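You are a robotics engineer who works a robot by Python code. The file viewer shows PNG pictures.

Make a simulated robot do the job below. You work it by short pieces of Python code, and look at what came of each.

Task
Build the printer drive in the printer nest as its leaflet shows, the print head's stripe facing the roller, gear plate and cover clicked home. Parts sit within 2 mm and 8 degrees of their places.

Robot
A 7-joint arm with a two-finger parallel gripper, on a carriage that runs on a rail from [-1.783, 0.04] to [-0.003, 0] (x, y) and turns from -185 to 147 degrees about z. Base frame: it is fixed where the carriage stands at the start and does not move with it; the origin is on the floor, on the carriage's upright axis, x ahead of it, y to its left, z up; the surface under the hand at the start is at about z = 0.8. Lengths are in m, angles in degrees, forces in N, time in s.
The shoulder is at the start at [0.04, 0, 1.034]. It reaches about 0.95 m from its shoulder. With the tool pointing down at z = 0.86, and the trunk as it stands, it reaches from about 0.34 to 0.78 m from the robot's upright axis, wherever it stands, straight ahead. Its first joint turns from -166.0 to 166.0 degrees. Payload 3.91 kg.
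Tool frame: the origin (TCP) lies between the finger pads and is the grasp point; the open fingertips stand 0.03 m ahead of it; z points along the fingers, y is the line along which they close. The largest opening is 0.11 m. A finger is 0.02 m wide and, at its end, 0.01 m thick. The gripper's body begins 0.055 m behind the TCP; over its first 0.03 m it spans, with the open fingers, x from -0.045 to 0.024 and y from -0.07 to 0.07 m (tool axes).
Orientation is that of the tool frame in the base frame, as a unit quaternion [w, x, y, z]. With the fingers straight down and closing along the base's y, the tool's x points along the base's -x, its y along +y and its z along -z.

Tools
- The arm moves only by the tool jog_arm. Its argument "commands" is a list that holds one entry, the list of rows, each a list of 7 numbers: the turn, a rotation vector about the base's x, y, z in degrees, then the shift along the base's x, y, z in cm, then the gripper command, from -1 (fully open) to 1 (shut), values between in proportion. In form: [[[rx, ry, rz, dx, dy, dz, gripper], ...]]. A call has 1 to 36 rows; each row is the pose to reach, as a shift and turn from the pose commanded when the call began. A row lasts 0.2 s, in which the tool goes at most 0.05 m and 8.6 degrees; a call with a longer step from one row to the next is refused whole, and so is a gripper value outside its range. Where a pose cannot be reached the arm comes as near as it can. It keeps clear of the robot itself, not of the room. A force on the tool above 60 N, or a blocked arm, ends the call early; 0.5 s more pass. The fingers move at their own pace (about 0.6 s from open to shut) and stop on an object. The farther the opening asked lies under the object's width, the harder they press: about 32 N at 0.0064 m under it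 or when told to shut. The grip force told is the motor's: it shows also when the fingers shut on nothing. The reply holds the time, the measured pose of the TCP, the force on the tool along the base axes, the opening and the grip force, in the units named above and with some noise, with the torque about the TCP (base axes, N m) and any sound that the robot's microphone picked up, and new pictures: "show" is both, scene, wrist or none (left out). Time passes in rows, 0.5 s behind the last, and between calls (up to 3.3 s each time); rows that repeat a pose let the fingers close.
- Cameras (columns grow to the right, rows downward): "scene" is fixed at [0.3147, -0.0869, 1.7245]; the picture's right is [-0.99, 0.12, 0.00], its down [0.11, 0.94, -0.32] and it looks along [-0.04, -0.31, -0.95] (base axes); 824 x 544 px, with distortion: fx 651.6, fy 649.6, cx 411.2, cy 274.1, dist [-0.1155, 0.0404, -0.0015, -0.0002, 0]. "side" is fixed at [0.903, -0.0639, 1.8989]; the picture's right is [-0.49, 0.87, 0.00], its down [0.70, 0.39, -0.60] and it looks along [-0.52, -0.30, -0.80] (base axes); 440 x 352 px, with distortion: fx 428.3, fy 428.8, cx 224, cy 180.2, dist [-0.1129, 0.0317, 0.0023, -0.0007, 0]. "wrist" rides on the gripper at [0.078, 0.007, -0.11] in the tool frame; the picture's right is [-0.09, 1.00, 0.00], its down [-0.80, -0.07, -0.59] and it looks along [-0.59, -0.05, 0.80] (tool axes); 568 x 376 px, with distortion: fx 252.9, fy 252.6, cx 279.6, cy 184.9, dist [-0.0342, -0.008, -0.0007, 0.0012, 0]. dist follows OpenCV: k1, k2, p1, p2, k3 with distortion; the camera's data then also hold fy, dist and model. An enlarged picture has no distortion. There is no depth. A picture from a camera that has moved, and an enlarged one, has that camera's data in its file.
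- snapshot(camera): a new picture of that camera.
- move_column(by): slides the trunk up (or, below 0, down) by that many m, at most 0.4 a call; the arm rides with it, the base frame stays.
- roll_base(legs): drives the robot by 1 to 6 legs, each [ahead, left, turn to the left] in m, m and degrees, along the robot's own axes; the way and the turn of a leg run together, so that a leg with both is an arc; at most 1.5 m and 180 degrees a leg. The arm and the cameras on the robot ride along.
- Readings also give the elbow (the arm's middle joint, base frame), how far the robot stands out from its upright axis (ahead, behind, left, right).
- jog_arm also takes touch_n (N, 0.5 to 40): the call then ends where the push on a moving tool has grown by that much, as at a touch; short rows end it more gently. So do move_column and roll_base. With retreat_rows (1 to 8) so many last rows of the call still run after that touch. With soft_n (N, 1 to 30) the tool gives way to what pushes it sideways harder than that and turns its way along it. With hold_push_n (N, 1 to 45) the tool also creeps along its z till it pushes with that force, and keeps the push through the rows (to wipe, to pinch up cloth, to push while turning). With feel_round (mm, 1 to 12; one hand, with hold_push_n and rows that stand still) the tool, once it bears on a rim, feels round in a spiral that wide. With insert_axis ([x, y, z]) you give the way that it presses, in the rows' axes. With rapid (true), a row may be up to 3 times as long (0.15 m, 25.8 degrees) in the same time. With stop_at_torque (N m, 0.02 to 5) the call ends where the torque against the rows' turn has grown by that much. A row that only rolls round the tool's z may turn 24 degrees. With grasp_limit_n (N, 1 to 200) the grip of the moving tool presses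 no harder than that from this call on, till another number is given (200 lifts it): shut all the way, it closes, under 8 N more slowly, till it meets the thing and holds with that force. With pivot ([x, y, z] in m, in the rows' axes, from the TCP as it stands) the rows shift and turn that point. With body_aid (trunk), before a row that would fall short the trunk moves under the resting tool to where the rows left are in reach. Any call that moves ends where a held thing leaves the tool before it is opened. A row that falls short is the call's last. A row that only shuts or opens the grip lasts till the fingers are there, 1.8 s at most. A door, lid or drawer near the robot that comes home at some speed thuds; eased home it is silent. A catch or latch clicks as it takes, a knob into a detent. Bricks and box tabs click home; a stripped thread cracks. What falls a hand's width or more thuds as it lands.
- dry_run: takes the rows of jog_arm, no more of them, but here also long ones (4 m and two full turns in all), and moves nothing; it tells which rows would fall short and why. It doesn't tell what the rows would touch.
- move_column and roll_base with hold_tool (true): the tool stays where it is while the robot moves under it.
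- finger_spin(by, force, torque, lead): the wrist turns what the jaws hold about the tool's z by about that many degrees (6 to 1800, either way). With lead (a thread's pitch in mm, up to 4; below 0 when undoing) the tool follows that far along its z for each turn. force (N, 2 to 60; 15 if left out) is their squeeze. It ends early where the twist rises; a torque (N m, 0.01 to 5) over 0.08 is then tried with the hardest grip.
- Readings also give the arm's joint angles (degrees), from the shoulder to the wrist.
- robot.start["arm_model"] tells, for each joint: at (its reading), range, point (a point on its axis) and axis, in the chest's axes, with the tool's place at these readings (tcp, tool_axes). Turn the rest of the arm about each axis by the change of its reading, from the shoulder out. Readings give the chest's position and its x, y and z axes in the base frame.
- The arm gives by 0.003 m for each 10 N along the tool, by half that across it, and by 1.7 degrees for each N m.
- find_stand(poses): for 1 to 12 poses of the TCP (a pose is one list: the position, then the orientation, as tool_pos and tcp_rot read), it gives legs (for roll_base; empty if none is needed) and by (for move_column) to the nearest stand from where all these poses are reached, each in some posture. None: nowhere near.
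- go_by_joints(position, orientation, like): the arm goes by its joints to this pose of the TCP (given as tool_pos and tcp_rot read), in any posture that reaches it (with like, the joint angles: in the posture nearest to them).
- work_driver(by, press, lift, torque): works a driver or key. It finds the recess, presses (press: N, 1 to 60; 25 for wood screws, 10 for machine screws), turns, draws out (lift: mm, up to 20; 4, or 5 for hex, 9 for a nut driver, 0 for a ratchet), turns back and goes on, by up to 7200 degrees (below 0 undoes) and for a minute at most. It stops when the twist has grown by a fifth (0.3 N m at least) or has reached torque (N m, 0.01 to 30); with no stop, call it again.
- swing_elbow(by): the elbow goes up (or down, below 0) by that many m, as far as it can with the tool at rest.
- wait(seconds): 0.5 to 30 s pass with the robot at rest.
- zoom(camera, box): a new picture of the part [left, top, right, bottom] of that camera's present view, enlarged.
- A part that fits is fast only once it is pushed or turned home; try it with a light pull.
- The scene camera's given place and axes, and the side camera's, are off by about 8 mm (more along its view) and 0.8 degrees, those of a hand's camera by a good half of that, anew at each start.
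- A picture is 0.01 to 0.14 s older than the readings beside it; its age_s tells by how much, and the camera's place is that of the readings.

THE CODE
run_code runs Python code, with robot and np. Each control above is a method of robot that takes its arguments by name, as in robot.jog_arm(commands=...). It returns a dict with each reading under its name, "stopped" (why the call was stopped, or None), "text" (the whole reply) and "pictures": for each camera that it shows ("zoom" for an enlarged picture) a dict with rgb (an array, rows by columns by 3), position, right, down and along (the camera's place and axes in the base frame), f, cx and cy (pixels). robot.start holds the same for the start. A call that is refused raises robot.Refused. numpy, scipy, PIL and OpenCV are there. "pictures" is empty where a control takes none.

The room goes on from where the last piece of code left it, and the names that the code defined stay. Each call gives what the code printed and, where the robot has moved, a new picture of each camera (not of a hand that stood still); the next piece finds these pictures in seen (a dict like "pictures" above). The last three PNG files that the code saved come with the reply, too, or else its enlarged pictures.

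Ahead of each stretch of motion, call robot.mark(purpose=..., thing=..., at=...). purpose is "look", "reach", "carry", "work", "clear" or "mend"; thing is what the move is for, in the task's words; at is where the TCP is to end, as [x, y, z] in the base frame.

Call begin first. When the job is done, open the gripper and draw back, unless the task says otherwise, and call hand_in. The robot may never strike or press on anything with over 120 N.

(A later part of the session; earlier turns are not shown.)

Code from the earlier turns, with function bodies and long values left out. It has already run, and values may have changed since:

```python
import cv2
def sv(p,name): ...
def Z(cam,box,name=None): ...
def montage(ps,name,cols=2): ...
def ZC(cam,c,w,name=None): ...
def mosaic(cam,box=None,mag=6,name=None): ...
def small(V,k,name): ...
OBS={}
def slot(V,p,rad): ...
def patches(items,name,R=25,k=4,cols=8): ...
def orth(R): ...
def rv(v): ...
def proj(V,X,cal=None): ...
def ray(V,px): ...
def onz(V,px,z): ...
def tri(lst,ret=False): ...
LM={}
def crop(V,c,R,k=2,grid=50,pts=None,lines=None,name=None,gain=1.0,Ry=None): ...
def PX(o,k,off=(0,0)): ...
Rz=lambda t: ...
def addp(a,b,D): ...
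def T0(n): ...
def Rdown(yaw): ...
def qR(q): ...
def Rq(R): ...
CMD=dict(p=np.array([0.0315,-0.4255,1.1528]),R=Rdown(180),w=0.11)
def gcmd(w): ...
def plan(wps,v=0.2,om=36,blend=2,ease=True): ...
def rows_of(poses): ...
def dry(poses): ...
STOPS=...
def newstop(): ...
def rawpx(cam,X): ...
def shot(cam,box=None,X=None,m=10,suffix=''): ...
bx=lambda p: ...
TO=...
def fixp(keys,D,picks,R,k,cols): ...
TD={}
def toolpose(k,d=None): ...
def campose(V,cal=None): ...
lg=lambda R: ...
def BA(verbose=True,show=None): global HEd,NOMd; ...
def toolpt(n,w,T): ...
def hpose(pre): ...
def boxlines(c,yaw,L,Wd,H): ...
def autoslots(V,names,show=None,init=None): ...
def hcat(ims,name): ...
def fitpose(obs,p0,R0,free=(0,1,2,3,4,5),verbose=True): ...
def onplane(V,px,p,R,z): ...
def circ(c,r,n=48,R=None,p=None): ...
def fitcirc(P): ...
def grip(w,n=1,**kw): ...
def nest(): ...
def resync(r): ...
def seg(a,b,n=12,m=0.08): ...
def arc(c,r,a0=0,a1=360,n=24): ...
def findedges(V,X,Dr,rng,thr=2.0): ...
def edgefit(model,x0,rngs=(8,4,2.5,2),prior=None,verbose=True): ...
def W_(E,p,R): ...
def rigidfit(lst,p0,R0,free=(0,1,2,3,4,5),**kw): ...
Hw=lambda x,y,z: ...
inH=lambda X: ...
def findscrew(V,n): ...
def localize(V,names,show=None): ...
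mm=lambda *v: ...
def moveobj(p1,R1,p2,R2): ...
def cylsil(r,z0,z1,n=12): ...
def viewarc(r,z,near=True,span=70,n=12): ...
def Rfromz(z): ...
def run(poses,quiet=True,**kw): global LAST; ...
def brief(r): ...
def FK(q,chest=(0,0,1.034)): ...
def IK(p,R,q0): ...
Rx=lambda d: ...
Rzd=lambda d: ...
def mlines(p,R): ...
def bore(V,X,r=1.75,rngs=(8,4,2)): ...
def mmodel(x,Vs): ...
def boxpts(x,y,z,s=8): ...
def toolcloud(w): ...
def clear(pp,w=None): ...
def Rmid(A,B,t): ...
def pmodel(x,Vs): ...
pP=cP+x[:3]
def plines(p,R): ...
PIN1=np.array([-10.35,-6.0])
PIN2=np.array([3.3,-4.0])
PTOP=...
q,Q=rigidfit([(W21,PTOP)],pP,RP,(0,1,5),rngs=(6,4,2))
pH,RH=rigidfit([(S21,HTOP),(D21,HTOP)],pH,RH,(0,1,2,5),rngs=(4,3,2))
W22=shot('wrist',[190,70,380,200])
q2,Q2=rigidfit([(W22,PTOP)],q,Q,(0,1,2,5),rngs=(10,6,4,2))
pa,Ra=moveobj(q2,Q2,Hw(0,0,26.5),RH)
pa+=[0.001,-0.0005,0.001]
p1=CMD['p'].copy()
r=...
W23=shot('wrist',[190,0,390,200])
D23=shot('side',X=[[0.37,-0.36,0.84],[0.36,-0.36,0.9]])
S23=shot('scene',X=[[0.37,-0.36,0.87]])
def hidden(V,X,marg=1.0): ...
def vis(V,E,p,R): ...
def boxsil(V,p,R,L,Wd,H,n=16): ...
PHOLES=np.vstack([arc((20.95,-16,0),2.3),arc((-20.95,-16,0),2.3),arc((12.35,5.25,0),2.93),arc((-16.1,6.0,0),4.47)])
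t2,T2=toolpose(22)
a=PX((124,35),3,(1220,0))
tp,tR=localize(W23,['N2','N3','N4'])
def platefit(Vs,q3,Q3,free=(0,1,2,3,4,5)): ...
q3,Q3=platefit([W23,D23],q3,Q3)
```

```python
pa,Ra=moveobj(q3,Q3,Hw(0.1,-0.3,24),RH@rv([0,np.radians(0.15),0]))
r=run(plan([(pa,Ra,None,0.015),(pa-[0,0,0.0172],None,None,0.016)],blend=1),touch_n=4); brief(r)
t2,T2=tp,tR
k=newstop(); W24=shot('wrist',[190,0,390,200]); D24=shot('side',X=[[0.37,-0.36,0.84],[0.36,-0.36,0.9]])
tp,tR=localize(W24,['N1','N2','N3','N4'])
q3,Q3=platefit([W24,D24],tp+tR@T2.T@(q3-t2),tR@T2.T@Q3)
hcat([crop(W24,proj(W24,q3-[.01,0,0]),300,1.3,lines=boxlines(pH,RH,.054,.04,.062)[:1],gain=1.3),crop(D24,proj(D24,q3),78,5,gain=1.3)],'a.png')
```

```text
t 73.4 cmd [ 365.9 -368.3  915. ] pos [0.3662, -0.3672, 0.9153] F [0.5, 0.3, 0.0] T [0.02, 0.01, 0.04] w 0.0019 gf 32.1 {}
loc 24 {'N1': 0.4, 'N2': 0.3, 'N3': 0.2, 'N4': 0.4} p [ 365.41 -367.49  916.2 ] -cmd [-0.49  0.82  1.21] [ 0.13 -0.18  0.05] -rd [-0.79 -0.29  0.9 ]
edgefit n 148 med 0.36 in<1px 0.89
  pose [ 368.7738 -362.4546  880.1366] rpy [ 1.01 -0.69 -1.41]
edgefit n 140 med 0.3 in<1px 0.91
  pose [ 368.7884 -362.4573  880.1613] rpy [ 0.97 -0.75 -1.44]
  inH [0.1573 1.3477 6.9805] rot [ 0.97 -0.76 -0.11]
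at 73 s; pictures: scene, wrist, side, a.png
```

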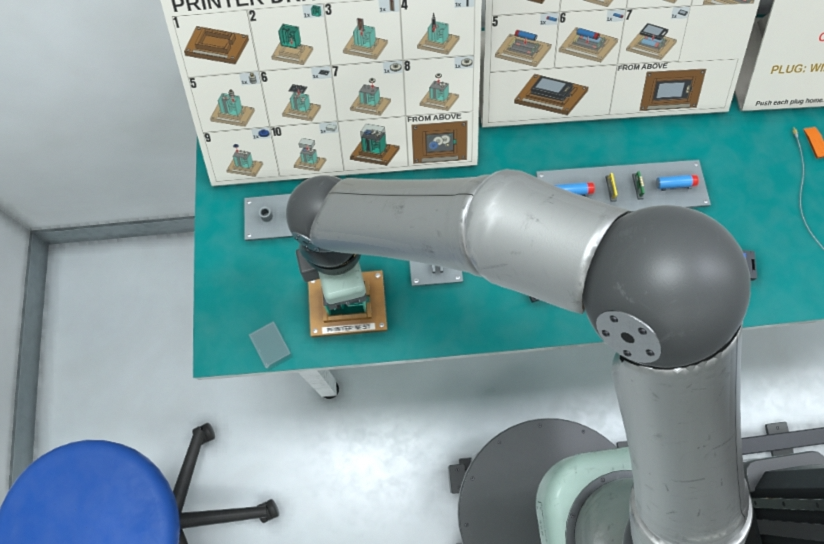

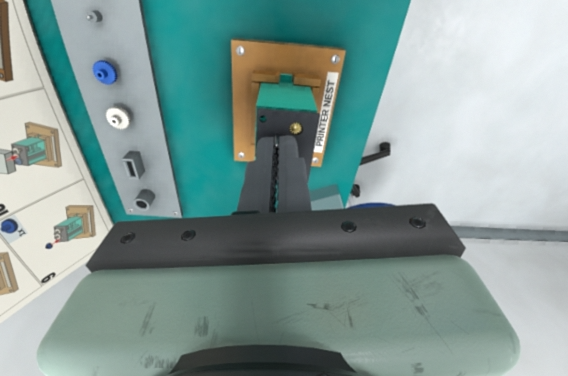

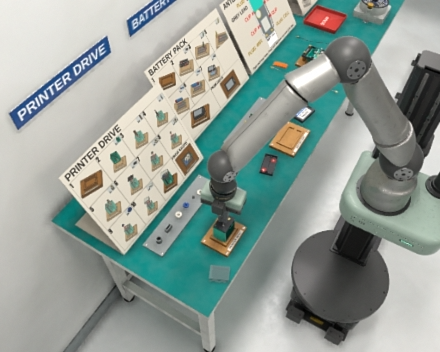

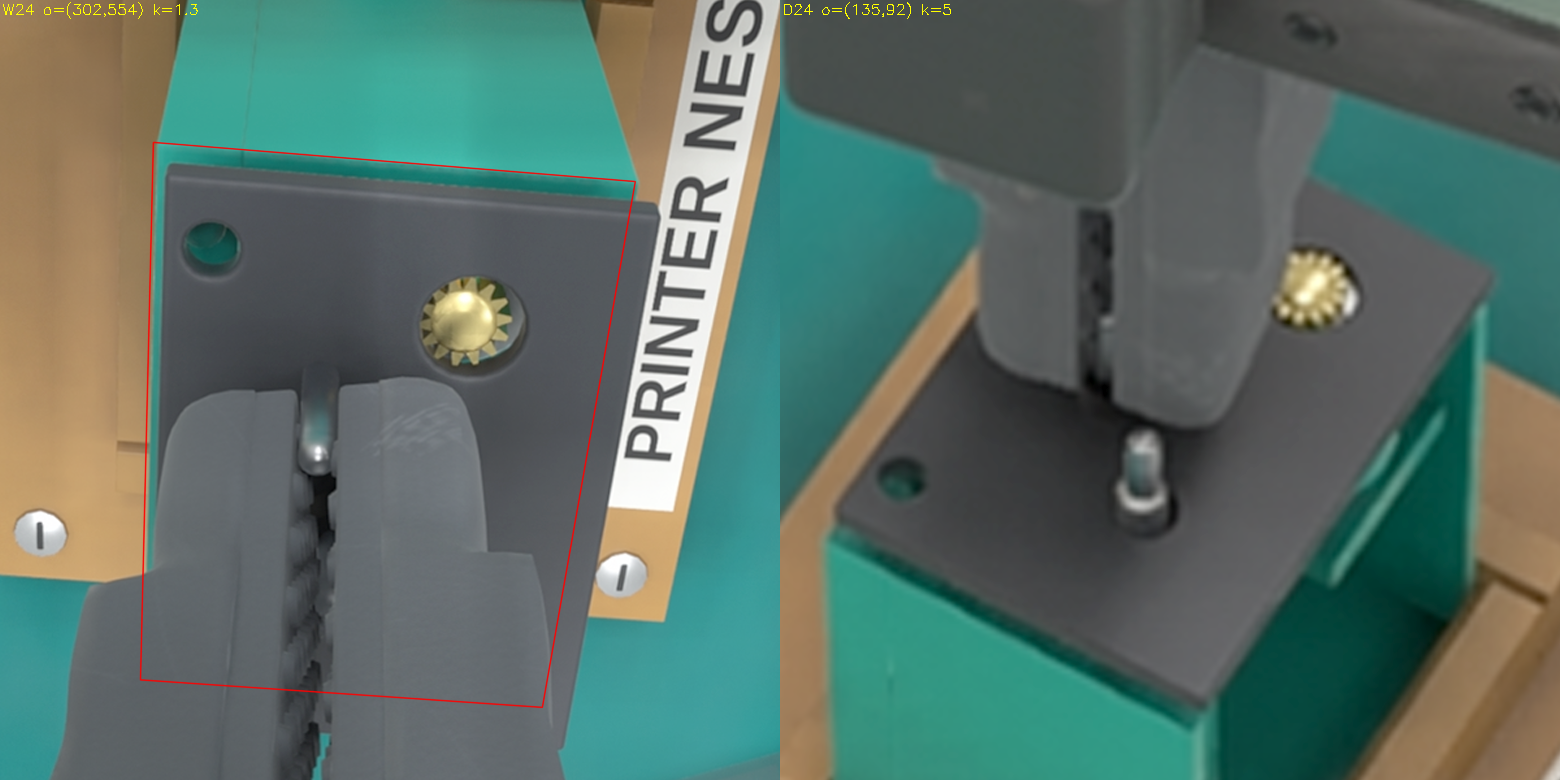

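```python
Qe=RH@rv(np.radians([0.4,-0.45,-0.1]))
pa,Ra=moveobj(q3,Qe,Hw(0,0.1,6.0),RH)
r=run(plan([(pa,Ra,None,0.005),(pa-[0,0,0.0055],None,None,0.006)],blend=1),touch_n=6,quiet=False); brief(r)
t2,T2=tp,tR
k=newstop(); W25=shot('wrist',[190,0,390,200]); D25=shot('side',X=[[0.37,-0.36,0.84],[0.36,-0.36,0.9]])
tp,tR=localize(W25,['N1','N2','N3','N4'])
q3,Q3=platefit([W25,D25],tp+tR@T2.T@(q3-t2),tR@T2.T@Qe)
hcat([crop(W25,proj(W25,q3-[.01,0,0]),300,1.3,gain=1.3),crop(D25,proj(D25,q3),78,5,gain=1.3)],'a.png')
```

```text
time: 75.0
tool_pos: [0.3664, -0.3692, 0.9115]
tcp_rot: [0.003, -0.074, 0.997, -0.001]
wrist_force: [0.0, 0.1, 6.2]
torque: [0.01, -0.01, -0.01]
width: 0.0019
gripper_force: 32.1
joint angles: [66.7, 30.3, 22.9, 107.5, -15.9, 45.2, -43.8]
elbow: [0.1422, -0.1964, 1.3463]
joints allow a turn about the tool's z of: [280.0, -160.0]
trunk travel left (down, up): [-0.478, 0.112]
robot x, y, heading: [0.0022, 0.0041, -0.0]
stands out: [0.425, 1.995, 0.23, 0.428]
chest position: [-0.0001, -0.0001, 1.0334]
chest axes: [[1.0, 0.0, 0.0002], [0.0, 1.0, -0.0002], [-0.0002, 0.0002, 1.0]]
heard: snap
t 75.0 cmd [ 366.  -369.3  908.6] pos [0.3664, -0.3692, 0.9115] F [0.0, 0.1, 6.2] T [0.01, -0.01, -0.01] w 0.0019 gf 32.1 {'heard': 'snap'}
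loc 25 {'N1': 0.2, 'N2': 0.1, 'N3': 0.1, 'N4': 0.3} p [ 365.81 -368.5   912.23] -cmd [-0.19  0.82  3.67] [ 0.09 -0.19 -0.03] -rd [-0.59  0.7   0.73]
edgefit n 145 med 0.39 in<1px 0.8
  pose [ 368.5652 -363.6189  875.9991] rpy [-0.36  0.42 -1.09]
edgefit n 138 med 0.3 in<1px 0.84
  pose [ 368.5838 -363.6151  876.0017] rpy [-0.37  0.26 -1.12]
  inH [-0.0207  0.1854  2.8209] rot [-0.37  0.26  0.2 ]
at 75 s; pictures: scene, wrist, side, a.png
```

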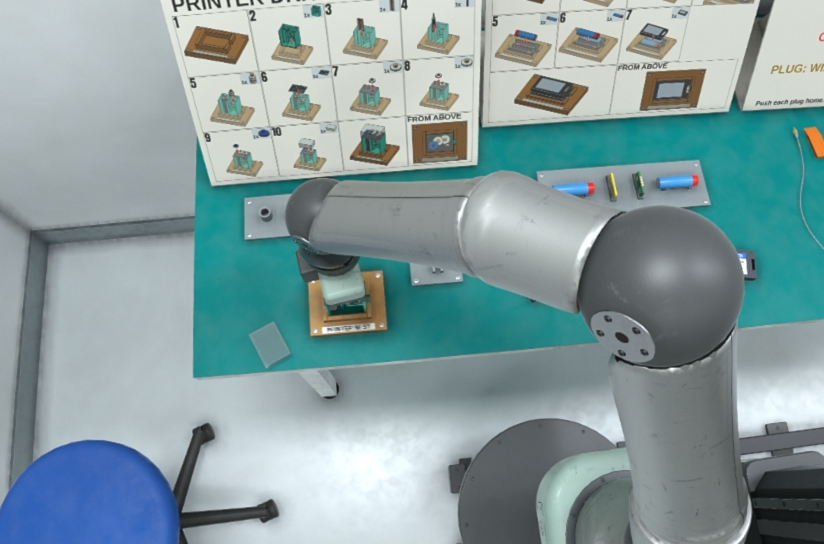

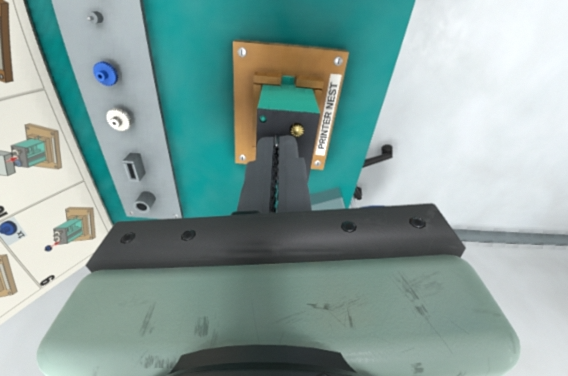

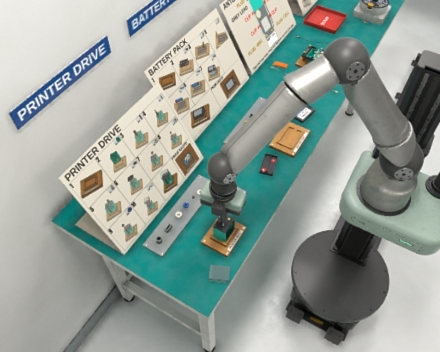

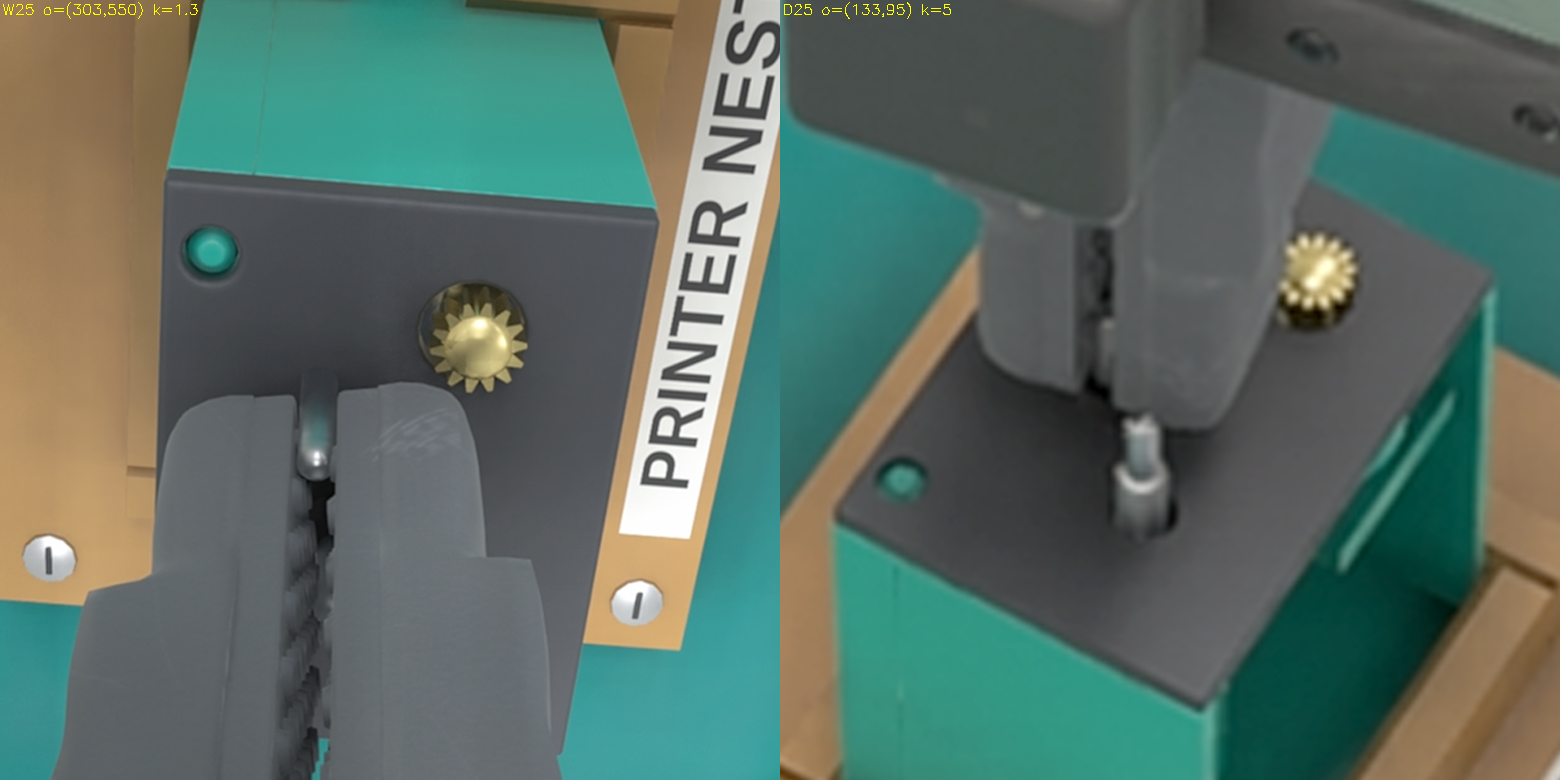

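```python
p1=CMD['p'].copy()
robot.mark(purpose='work',thing='gear plate',at=(p1+[0,0,0.003]).tolist())
r=run(plan([(p1-[0,0,0.003],None,None,0.008)],blend=1)); brief(r)
r=run(plan([(p1+[0,0,0.005],None,None,0.015)],blend=1)); brief(r)
t2,T2=tp,tR
k=newstop(); W26=shot('wrist',[190,0,390,200]); D26=shot('side',X=[[0.37,-0.36,0.84],[0.36,-0.36,0.9]])
tp,tR=localize(W26,['N1','N2','N3','N4'])
c=proj(W25,pH-[.027,0,0.025])
hcat([crop(W25,c,230,1.3,Ry=280,gain=1.3),crop(W26,c,230,1.3,Ry=280,gain=1.3)],'a.png')
```

```text
t 75.9 cmd [ 366.  -369.3  905.6] pos [0.3665, -0.3697, 0.9114] F [-0.8, 1.5, 12.7] T [0.12, -0.04, -0.01] w 0.0019 gf 31.9 {}
t 76.8 cmd [ 366.  -369.3  913.6] pos [0.3656, -0.369, 0.9118] F [1.1, 0.0, -0.5] T [-0.03, -0.07, -0.01] w 0.0019 gf 31.8 {}
loc 26 {'N1': 0.3, 'N2': 0.1, 'N3': 0.2, 'N4': 0.4} p [ 365.61 -368.7   914.11] -cmd [-0.39  0.62  0.55] [ 0.14 -0.24 -0.04] -rd [0.01 0.3  2.31]
at 77 s; pictures: scene, wrist, side, a.png
```

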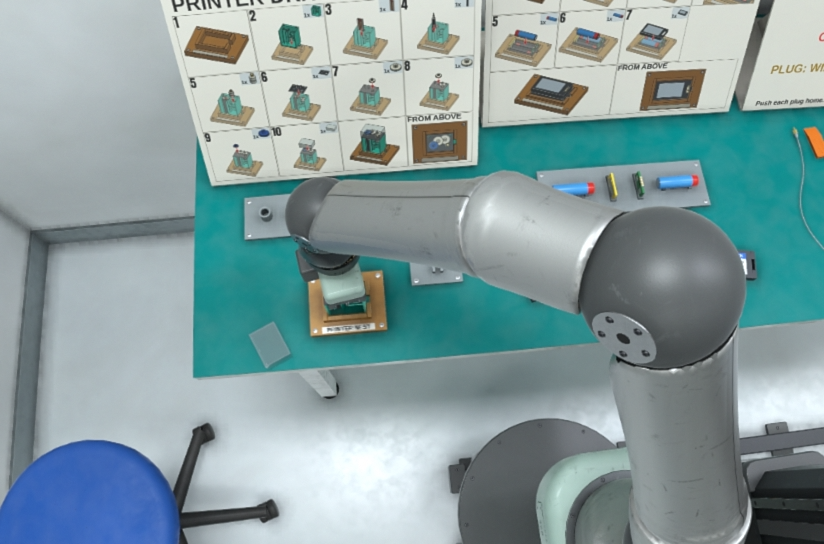

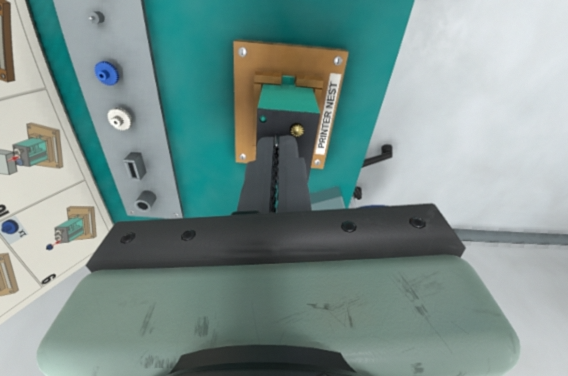

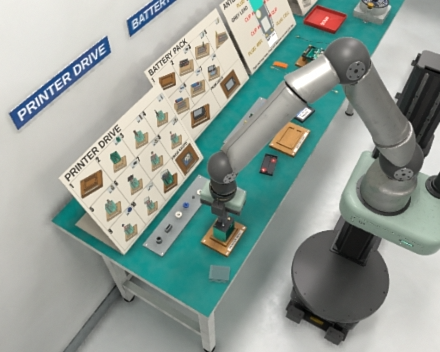

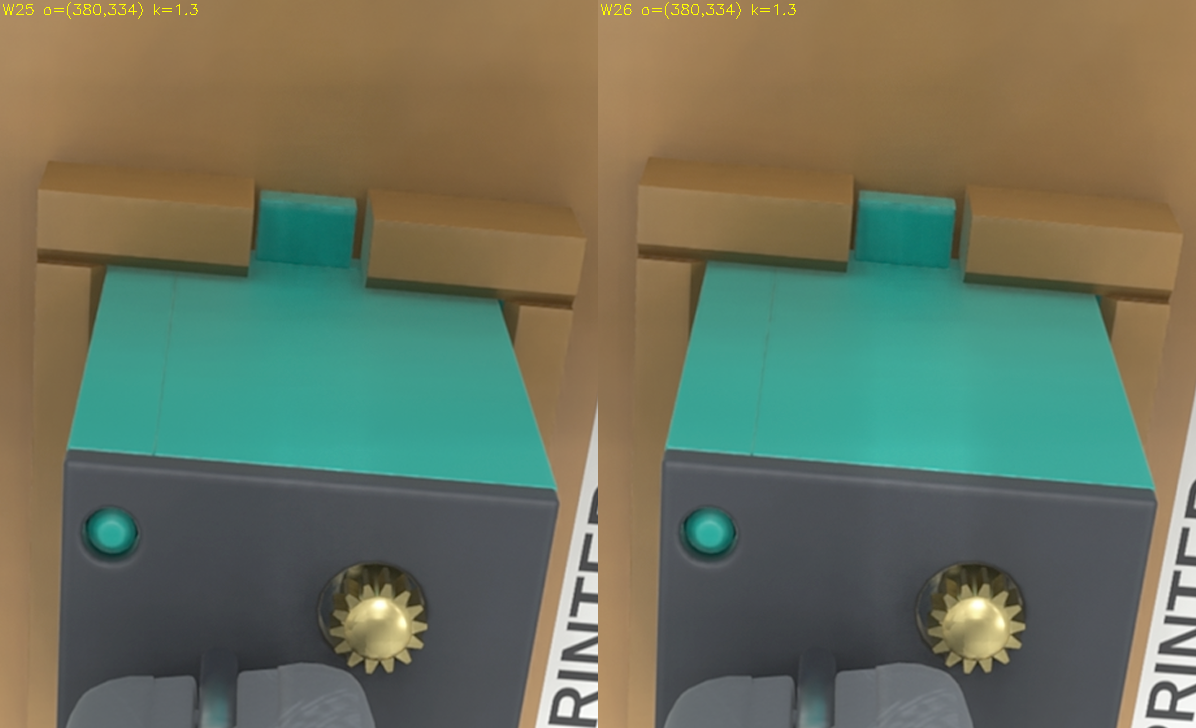

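```python
for n in('gA','gB','gC','T1'): print(n,LM[n])
r=run(plan([(CMD['p']-[0,0,0.0028],None,None,0.012)],blend=1)); brief(r)
robot.mark(purpose='clear',thing='gear plate',at=(CMD['p']+[0,0,0.025]).tolist())
r=grip(0.012); brief(r)
RG=Rdown(187); gG=LM['gA']+[0,0,0.0305-0.0053]+[-0.0007,0.0002,0]
robot.mark(purpose='reach',thing='first white gear',at=gG.tolist())
pp=plan([(CMD['p']+[0,0,0.026],None,None,0.08),([gG[0]-0.005,-0.43,0.925],RG,0.018),(gG+[0,0,0.025],RG,0.018),(gG+[0,0,0.002],None,None,0.06)]); clear(pp)
r=run(pp); brief(r)
k=newstop(); W27=shot('wrist',[190,0,450,200]); S27=shot('scene',X=[[0.37,-0.36,0.84]]); D27=shot('side',X=[[0.37,-0.36,0.84]])
OBS['W27','gA']=bore(W27,LM['gA'],rngs=(14,8,4,2)); OBS['W27','gB']=bore(W27,LM['gB'],rngs=(14,8,4,2))
tp,tR=localize(W27,['N1','N2']); print((LM['gA']-tp)@tR*1000)
def glines(p,R=np.eye(3)): return [circ(mm(0,0,z),r/1000,R=R,p=p) for z,r in((0,1.75),(0,4.4),(-7,10.7),(-10.6,10.7))]
hcat([crop(W27,proj(W27,LM['gA']),165,2,lines=glines(LM['gA'])),crop(S27,proj(S27,pH-[0,0,.01]),140,2,Ry=165),crop(D27,proj(D27,pH-[0,0,.02]),85,3,Ry=110)],'a.png')
```

```text
gA [ 0.3804 -0.5136  0.8226]
gB [ 0.3405 -0.5125  0.8229]
gC [ 0.2741 -0.5027  0.8148]
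T1 [ 0.5077 -0.5448  0.8051]
t 77.7 cmd [ 366.  -369.3  910.8] pos [0.3656, -0.3694, 0.9117] F [-0.4, 1.1, 1.1] T [0.11, -0.04, -0.02] w 0.0019 gf 31.8 {}
t 78.2 cmd [ 366.  -369.3  910.8] pos [0.365, -0.3697, 0.9106] F [-0.3, -0.4, 0.8] T [-0.03, 0.01, -0.01] w 0.0123 gf 0.1 {'mean force': [0.14, 0.35, 0.35]}
{('fing', 'housing'): (0.0, 0), ('fing', 'holders'): (0.0, 8), ('fing', 'table'): (0.0198, 9)}
t 80.5 cmd [ 379.7 -513.4  849.8] pos [0.3802, -0.515, 0.8512] F [0.2, 0.3, -0.4] T [0.03, 0.03, -0.02] w 0.0163 gf 0.0 {}
bore [ 0.72 -1.23 -0.03]
bore [ 0.2  -0.44  0.9 ]
loc 27 {'gA': 8.9, 'gB': 0.2, 'N1': 0.1} p [ 379.74 -514.5   852.14] -cmd [-0.01 -1.12  2.31] [ 0.16 -0.05  0.35] -rd [-0.46  0.5   0.94]
[-0.7799  0.7491 29.5094]
at 81 s; pictures: scene, wrist, side, a.png
```

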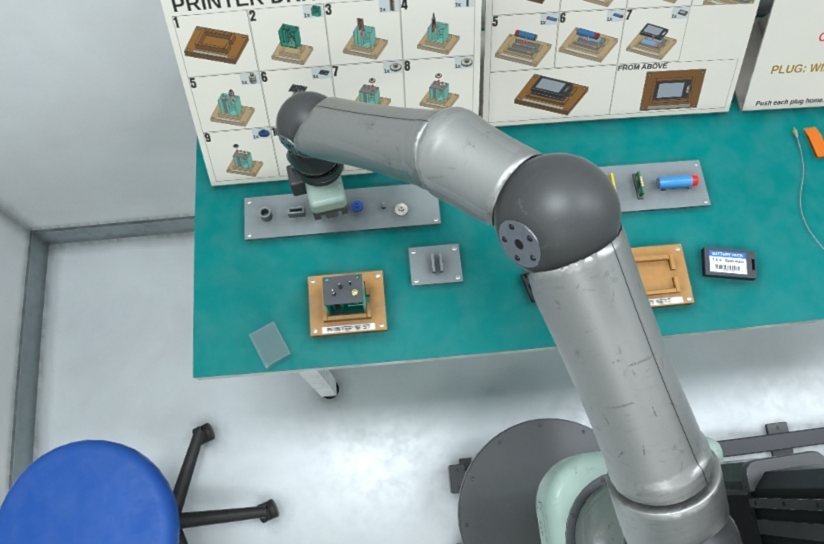

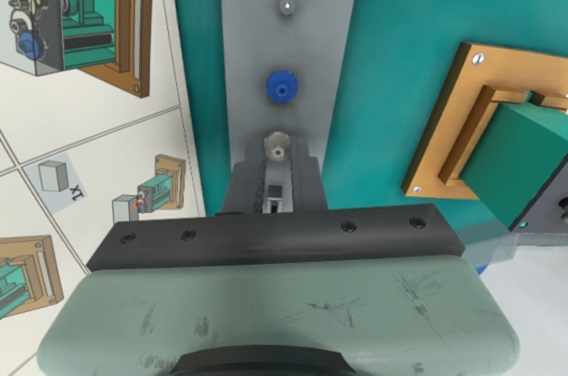

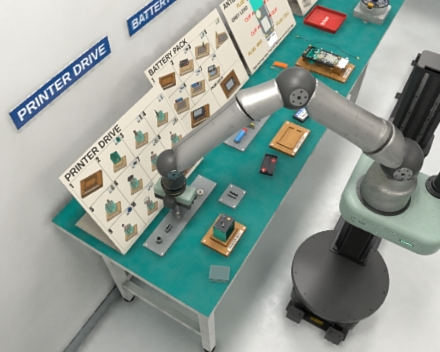

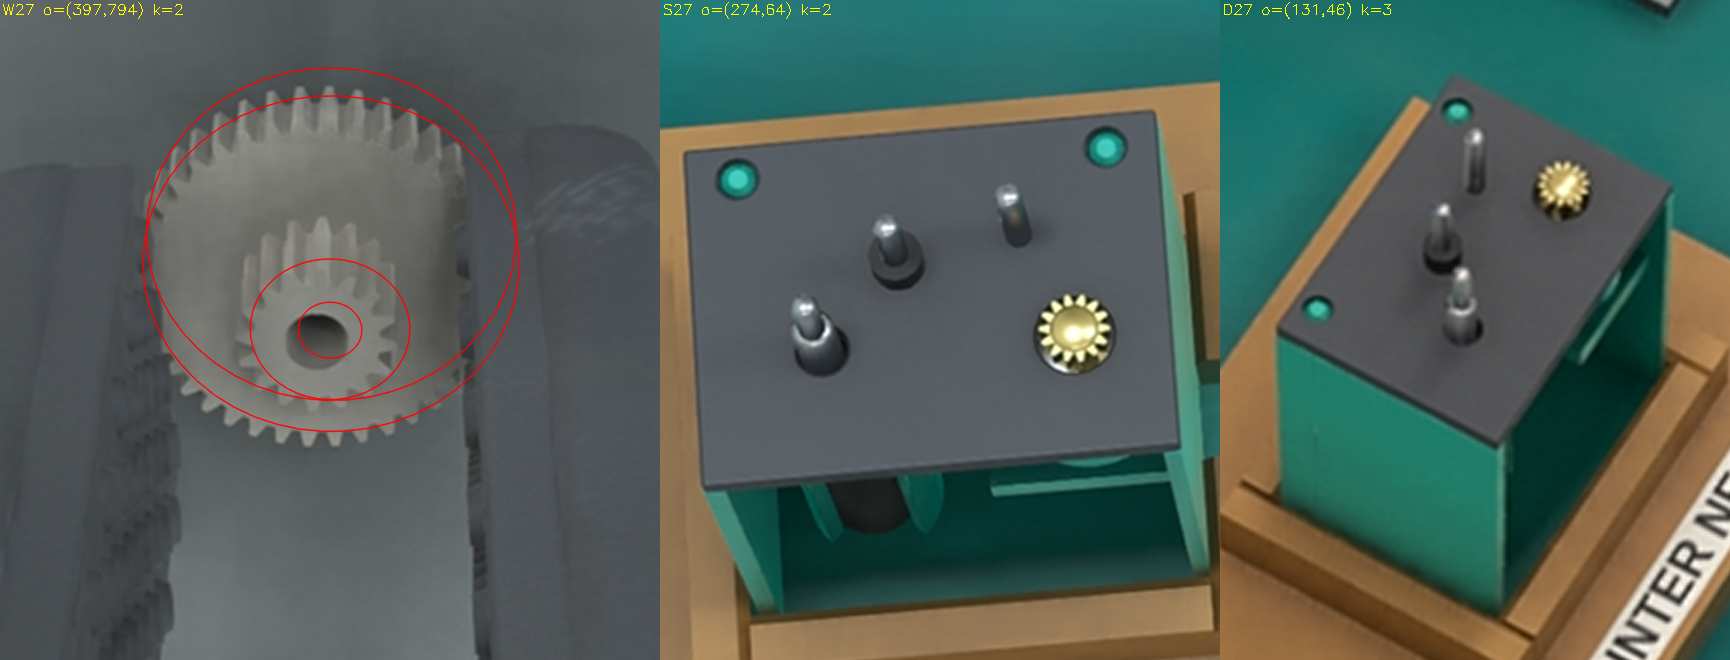

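```python
def borefind(V,X,r=1.72,rng=25):
    p=proj(V,X); ci=proj(V,circ(X,r/1000,32))-p; co=proj(V,circ(X,3.0/1000,32))-p; r2=int(np.abs(co).max()+2); R=r2+rng
    x0=int(p[0])-R; y0=int(p[1])-R; P=V['rgb'][y0:y0+2*R+1,x0:x0+2*R+1].astype(np.float32).max(2)
    T=np.zeros((2*r2+1,2*r2+1),np.uint8); cv2.fillPoly(T,[np.int32((ci+r2)*16)],255,cv2.LINE_AA,4)
    O=np.zeros_like(T); cv2.fillPoly(O,[np.int32((co+r2)*16)],255,cv2.LINE_AA,4); T=T/255.; O=O/255.-T
    K=(O/O.sum()-T/T.sum()).astype(np.float32); m=cv2.matchTemplate(P,K,cv2.TM_CCORR); j=np.unravel_index(m.argmax(),m.shape)
    q=np.array([x0+j[1]+r2,y0+j[0]+r2],float); X1=onz(V,q,X[2])
    x=edgefit(lambda x:[(V,W_(arc((0,0,0),r,n=24),X1+[x[0],x[1],0],np.eye(3)))],np.zeros(2),rngs=(3,2),verbose=False)
    return proj(V,X1+[x[0],x[1],0])
TD[27]=np.zeros(6); W27b=shot('wrist',[430,30,525,93],suffix='b'); autoslots(W27b,['N2'],None,{'N2':findscrew(W27b,'N2')})
for n in('gA','gB'): OBS['W27',n]=borefind(W27,LM[n])
tp,tR=localize(W27,['N1']); print((LM['gA']-tp)@tR*1000)
pP,RP=rigidfit([(V,np.vstack([PHOLES[:48],boxsil(V,pH,RH,53.9,39.9,2)])) for V in(S27,D27)],pH+[0,0,0.002],RH,(0,1,2,5),rngs=(5,3,2))
inP=lambda X:(np.asarray(X)-pP)@RP*1000; Pw=lambda x,y,z:pP+RP@mm(x,y,z)
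for n,c,z0,z1 in(('pin1',PIN1,2,13),('pin2',PIN2,7,13),('roller',(12.6,5.0),11,16.5)):
    q,_=rigidfit([(V,cylsil(1.5,z0,z1,8)) for V in(S27,D27)],Pw(*c,0),np.eye(3),(0,1),rngs=(4,3,2),verbose=False); print(n,inP(q))
a=PX((274,64),2,(660,0)); b=PX((131,46),3,(1220,0))
for p,q in(((1007.5,195),(1475.5,137)),((885,226),(1443,212)),((804,306),(1462,275))): print(inP(tri([(S27,a(*p)),(D27,b(*q))])))
crop(W27,proj(W27,LM['gA']),125,2.5,lines=glines(LM['gA']),name='a.png');
```

```text
loc 27 {'gA': 0.2, 'gB': 0.2, 'N2': 0.2, 'N1': 4.3} p [ 379.94 -513.86  850.45] -cmd [ 0.19 -0.48  0.62] [ 0.31 -0.06 -0.1 ] -rd [-0.26  1.14 -0.75]
[-0.4902  0.0708 27.8166]
edgefit n 176 med 0.29 in<1px 0.97
  pose [ 368.656  -363.9782  876.1408] rpy [ 0.    0.   -0.97]
  pose [ 357.8855 -369.7426  876.1408] rpy [0. 0. 0.]
pin1 [-10.671   -5.9466   0.    ]
  pose [ 371.6945 -368.254   876.1408] rpy [0. 0. 0.]
pin2 [ 3.1108 -4.2235  0.    ]
  pose [ 381.1234 -359.5435  876.1408] rpy [0. 0. 0.]
roller [12.3902  4.646   0.    ]
[-10.5776  -6.3656  14.7005]
[ 3.3014 -4.0846 14.1611]
[12.6404  4.94   16.4439]
at 81 s; pictures: a.png
```

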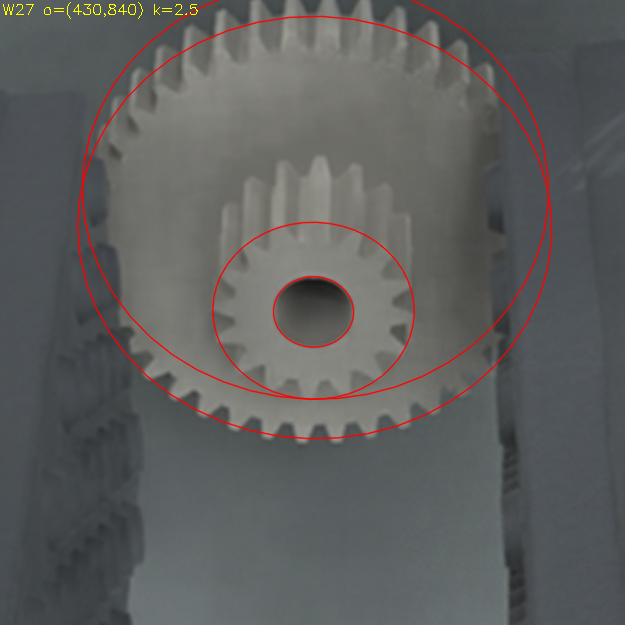

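```python
OBS.pop(('W27','N1'))
p1=CMD['p']+tR@mm(-0.6,0.05,2.1)
r=run([(p1,CMD['R'],0.012),(p1,CMD['R'],0.012),(p1,CMD['R'],0)],grasp_limit_n=14); brief(r)
k=newstop(); W28=shot('wrist',[232,60,327,185]); W28b=shot('wrist',[430,30,525,93],suffix='b'); autoslots(W28b,['N2'],None,{'N2':findscrew(W28b,'N2')})
OBS['W28','gB']=borefind(W28,LM['gB']); W28c=shot('wrist',[370,160,465,223],suffix='c'); tp,tR=localize(W28c,['N1'])
g1=onz(W28,borefind(W28,LM['gA']),LM['gA'][2]); gT=(g1-tp)@tR; print('gear in tool',gT*1000,(g1-LM['gA'])*1000)
if 0.004<r['width']<0.0095 and np.abs(gT[:2]).max()<0.002:
    tgt=Pw(-10.5,-6.0,15+10.6+2.5)-CMD['R']@gT+[0.0003,0.0002,0]
    robot.mark(purpose='carry',thing='first white gear',at=(tgt-[0,0,0.0175]).tolist())
    r=run(plan([(p1+[0,0,0.012],None,None,0.05),([p1[0]-0.004,p1[1]+0.035,tgt[2]+0.014],None,None,0.18),(tgt+[0,0,0.014],None,None,0.15),(tgt,None,None,0.04)])); brief(r)
    k=newstop(); W29=shot('wrist',[190,0,390,200]); D29=shot('side',X=[[0.37,-0.36,0.84],[0.36,-0.36,0.9]])
    tp,tR=localize(W29,['N1','N2','N3','N4']); g1=tp+tR@gT; print(inP(g1))
    L=glines(g1)+[circ(Pw(-10.5,-6,z),.0015) for z in(0,13.5)]+boxlines(pP,RP,.054,.04,.002)[:1]
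    hcat([crop(W28,proj(W28,LM['gA']),110,2.5,gain=1.4),crop(W29,proj(W29,g1-[0.005,0,.01]),183,1.5,lines=L),crop(D29,proj(D29,g1-[0,0,.015]),55,5,lines=L)],'a.png')
```

```text
t 81.5 cmd [ 380.3 -513.2  847.7] pos [0.3794, -0.5133, 0.8492] F [0.8, -0.2, -0.4] T [0.01, 0.05, -0.01] w 0.0056 gf 17.6 {'mean force': [-0.12, -0.03, 0.2]}
loc 28 {'N2': 0.3, 'gB': 0.2, 'N1': 0.4} p [ 379.78 -513.72  849.09] -cmd [-0.56 -0.48  1.35] [ 0.15 -0.3   0.07] -rd [ 0.38 -0.42 -0.11]
gear in tool [-0.8753 -0.0353 26.4612] [ 0.34   -0.0032  0.    ]
t 84.2 cmd [ 357.5 -369.7  930.7] pos [0.357, -0.3699, 0.9304] F [-0.5, 0.1, -0.2] T [0.02, 0.04, 0.03] w 0.0058 gf 12.7 {}
loc 29 {'N1': 0.3, 'N2': 0.3, 'N3': 0.3, 'N4': 0.3} p [ 356.99 -369.36  931.13] -cmd [-0.5   0.31  0.43] [ 0.04 -0.27  0.07] -rd [-0.01  0.54  0.73]
[-10.5807  -5.4749  28.5371]
at 84 s; pictures: scene, wrist, side, a.png
```

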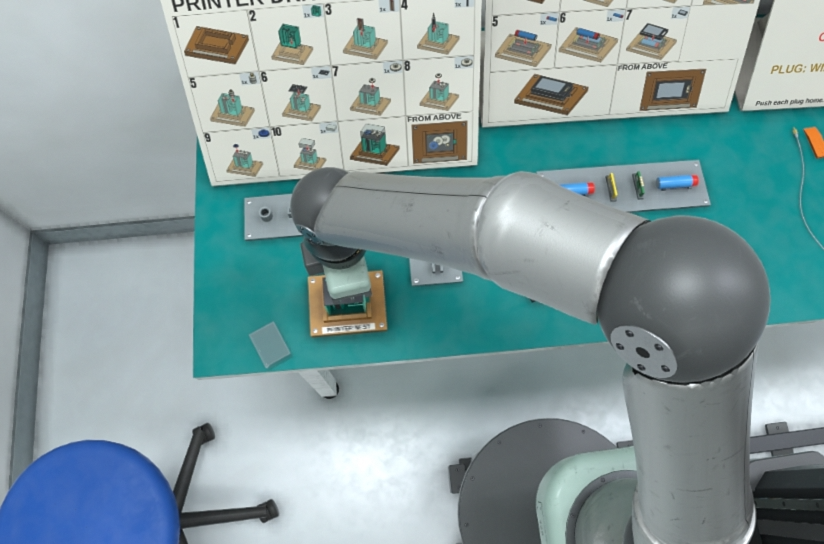

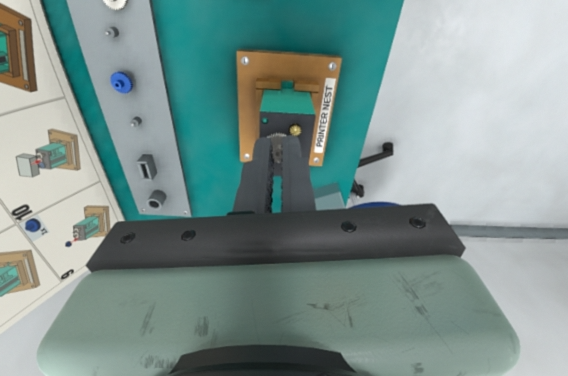

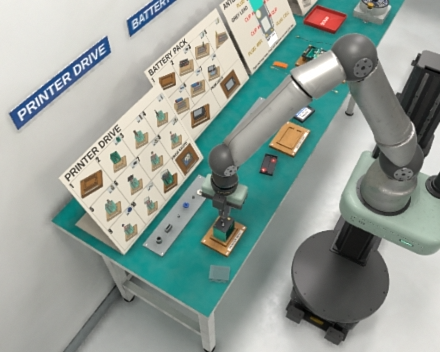

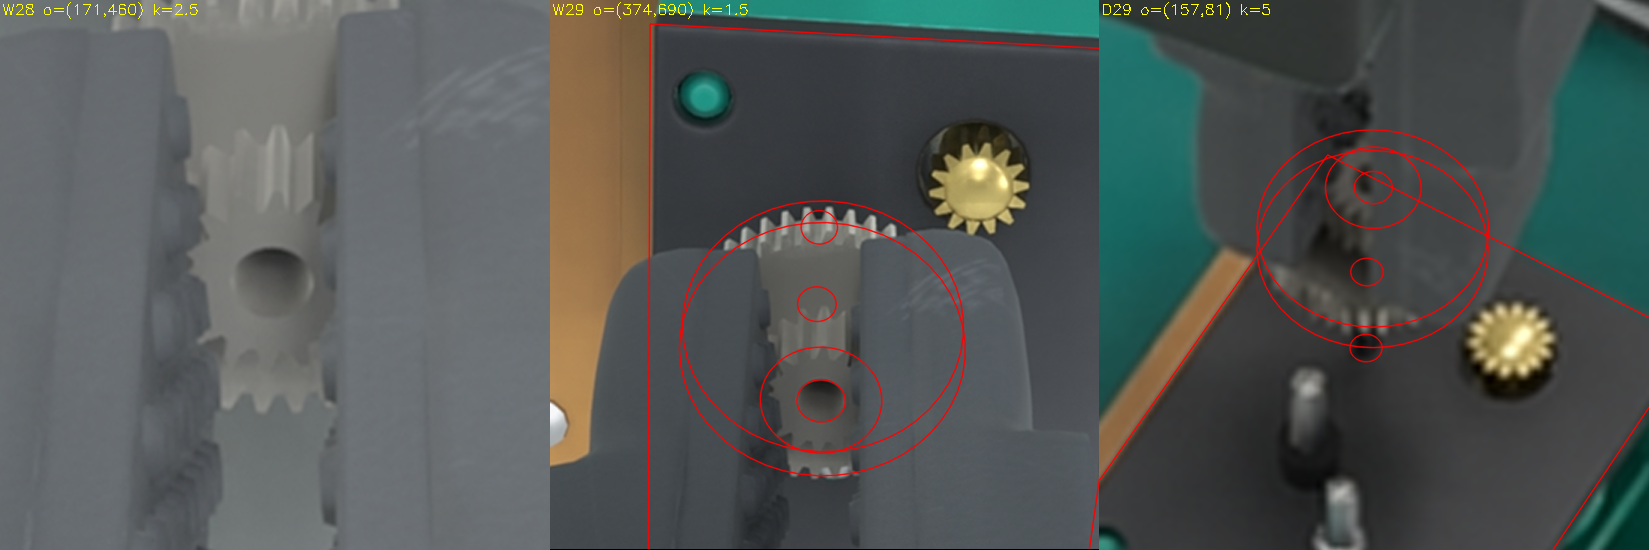

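```python
def glines(p,R=np.eye(3),ro=10.7): return [circ(mm(0,0,z),r/1000,R=R,p=p) for z,r in((0,1.75),(0,4.4),(-6.2,ro),(-9.6,ro))]
p1=CMD['p']+mm(0.15,-0.5,0)
r=run(plan([(p1-[0,0,0.002],None,None,0.01),(p1-[0,0,0.008],None,None,0.01),(p1-[0,0,0.016],None,None,0.02),(p1-[0,0,0.0198],None,None,0.01)],blend=1),touch_n=4); brief(r)
k=newstop(); W30=shot('wrist',[190,0,390,200]); D30=shot('side',X=[[0.37,-0.36,0.84],[0.36,-0.36,0.9]])
tp,tR=localize(W30,['N1','N2','N3','N4']); g1=tp+tR@gT; print(inP(g1))
hcat([crop(W30,proj(W30,g1-[0.005,0,.005]),183,1.5),crop(D30,proj(D30,g1-[0,0,.005]),55,5)],'a.png')
```

```text
t 86.3 cmd [ 357.6 -370.2  910.9] pos [0.3585, -0.3687, 0.9121] F [0.3, 0.2, 1.3] T [0.03, 0.03, 0.03] w 0.0058 gf 13.4 {}
loc 30 {'N2': 0.2, 'N3': 0.4, 'N4': 0.3} p [ 357.99 -369.23  912.31] -cmd [0.36 0.95 1.4 ] [ 0.   -0.28  0.11] -rd [-0.51 -0.53  0.21]
[-9.5722 -5.3365  9.7083]
at 86 s; pictures: scene, wrist, side, a.png
```

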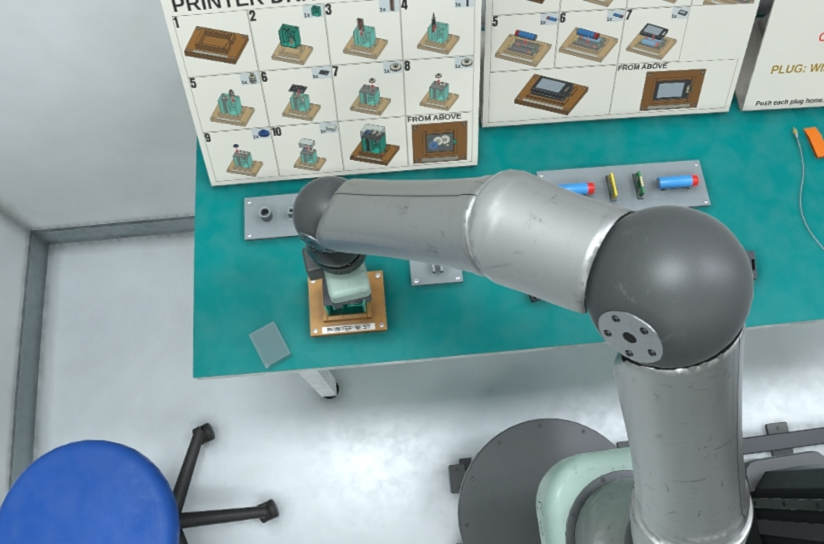

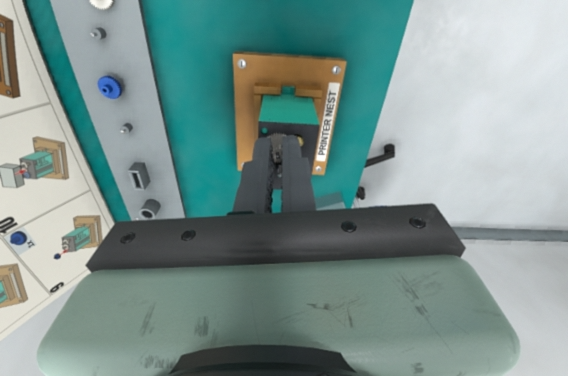

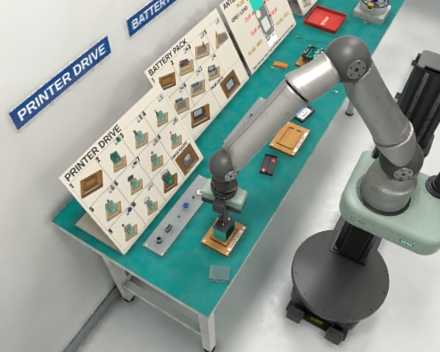

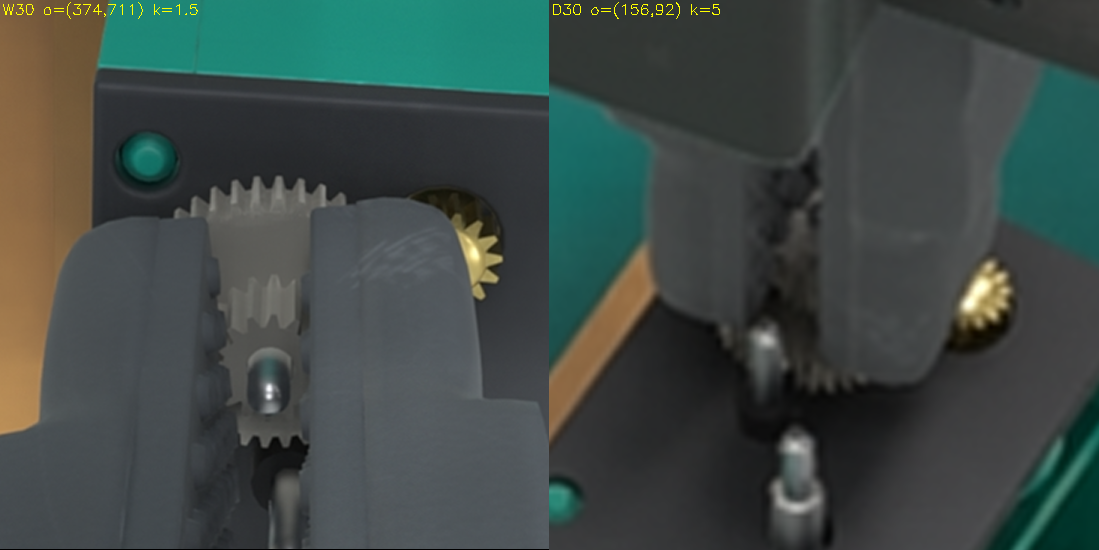

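```python
robot.mark(purpose='clear',thing='first white gear',at=(CMD['p']+[0,0,0.025]).tolist())
r=grip(0.014); brief(r)
gG=LM['gC']-RG@mm(-3.2,0,26.3)+[-0.0002,0.0004,0]
robot.mark(purpose='reach',thing='second white gear',at=gG.tolist())
pp=plan([(CMD['p']+[0,0,0.026],None,None,0.08),([0.322,-0.425,0.925],RG,0.018),(gG+[0,0,0.028],RG,0.018),(gG+[0,0,0.0012],None,None,0.06)])
r=run(pp); brief(r)
k=newstop(); W31=shot('wrist',[190,0,450,200]); S31=shot('scene',X=[[0.37,-0.36,0.84]]); D31=shot('side',X=[[0.37,-0.36,0.84]])
OBS['W31','gC']=borefind(W31,LM['gC'])
tp,tR=localize(W31,['T2','T3','G1','G2']); print((LM['gC']-tp)@tR*1000)
hcat([crop(W31,proj(W31,LM['gC']),165,2,lines=glines(LM['gC'])),crop(S31,proj(S31,pH-[0,0,.01]),140,2,Ry=165),crop(D31,proj(D31,pH-[0,0,.02]),85,3,Ry=110)],'a.png')
```

```text
t 86.8 cmd [ 357.6 -370.2  910.9] pos [0.3585, -0.3687, 0.912] F [-0.3, -0.1, 1.0] T [-0.02, 0.03, 0.01] w 0.0139 gf 0.1 {'mean force': [-0.33, 0.0, 0.0]}
t 89.4 cmd [ 270.7 -502.7  842.3] pos [0.2699, -0.5017, 0.8423] F [0.1, -0.2, -0.3] T [-0.01, 0.01, 0.0] w 0.0171 gf 0.1 {}
loc 31 {'gC': 2.9, 'T2': 0.1, 'T3': 6.5, 'G1': 3.0, 'G2': 0.2} p [ 270.41 -501.66  843.37] -cmd [-0.32  1.04  1.02] [ 0.22 -0.2  -0.04] -rd [0.51 0.04 1.07]
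[-3.4273 -1.5884 28.5305]
at 89 s; pictures: scene, wrist, side, a.png
```

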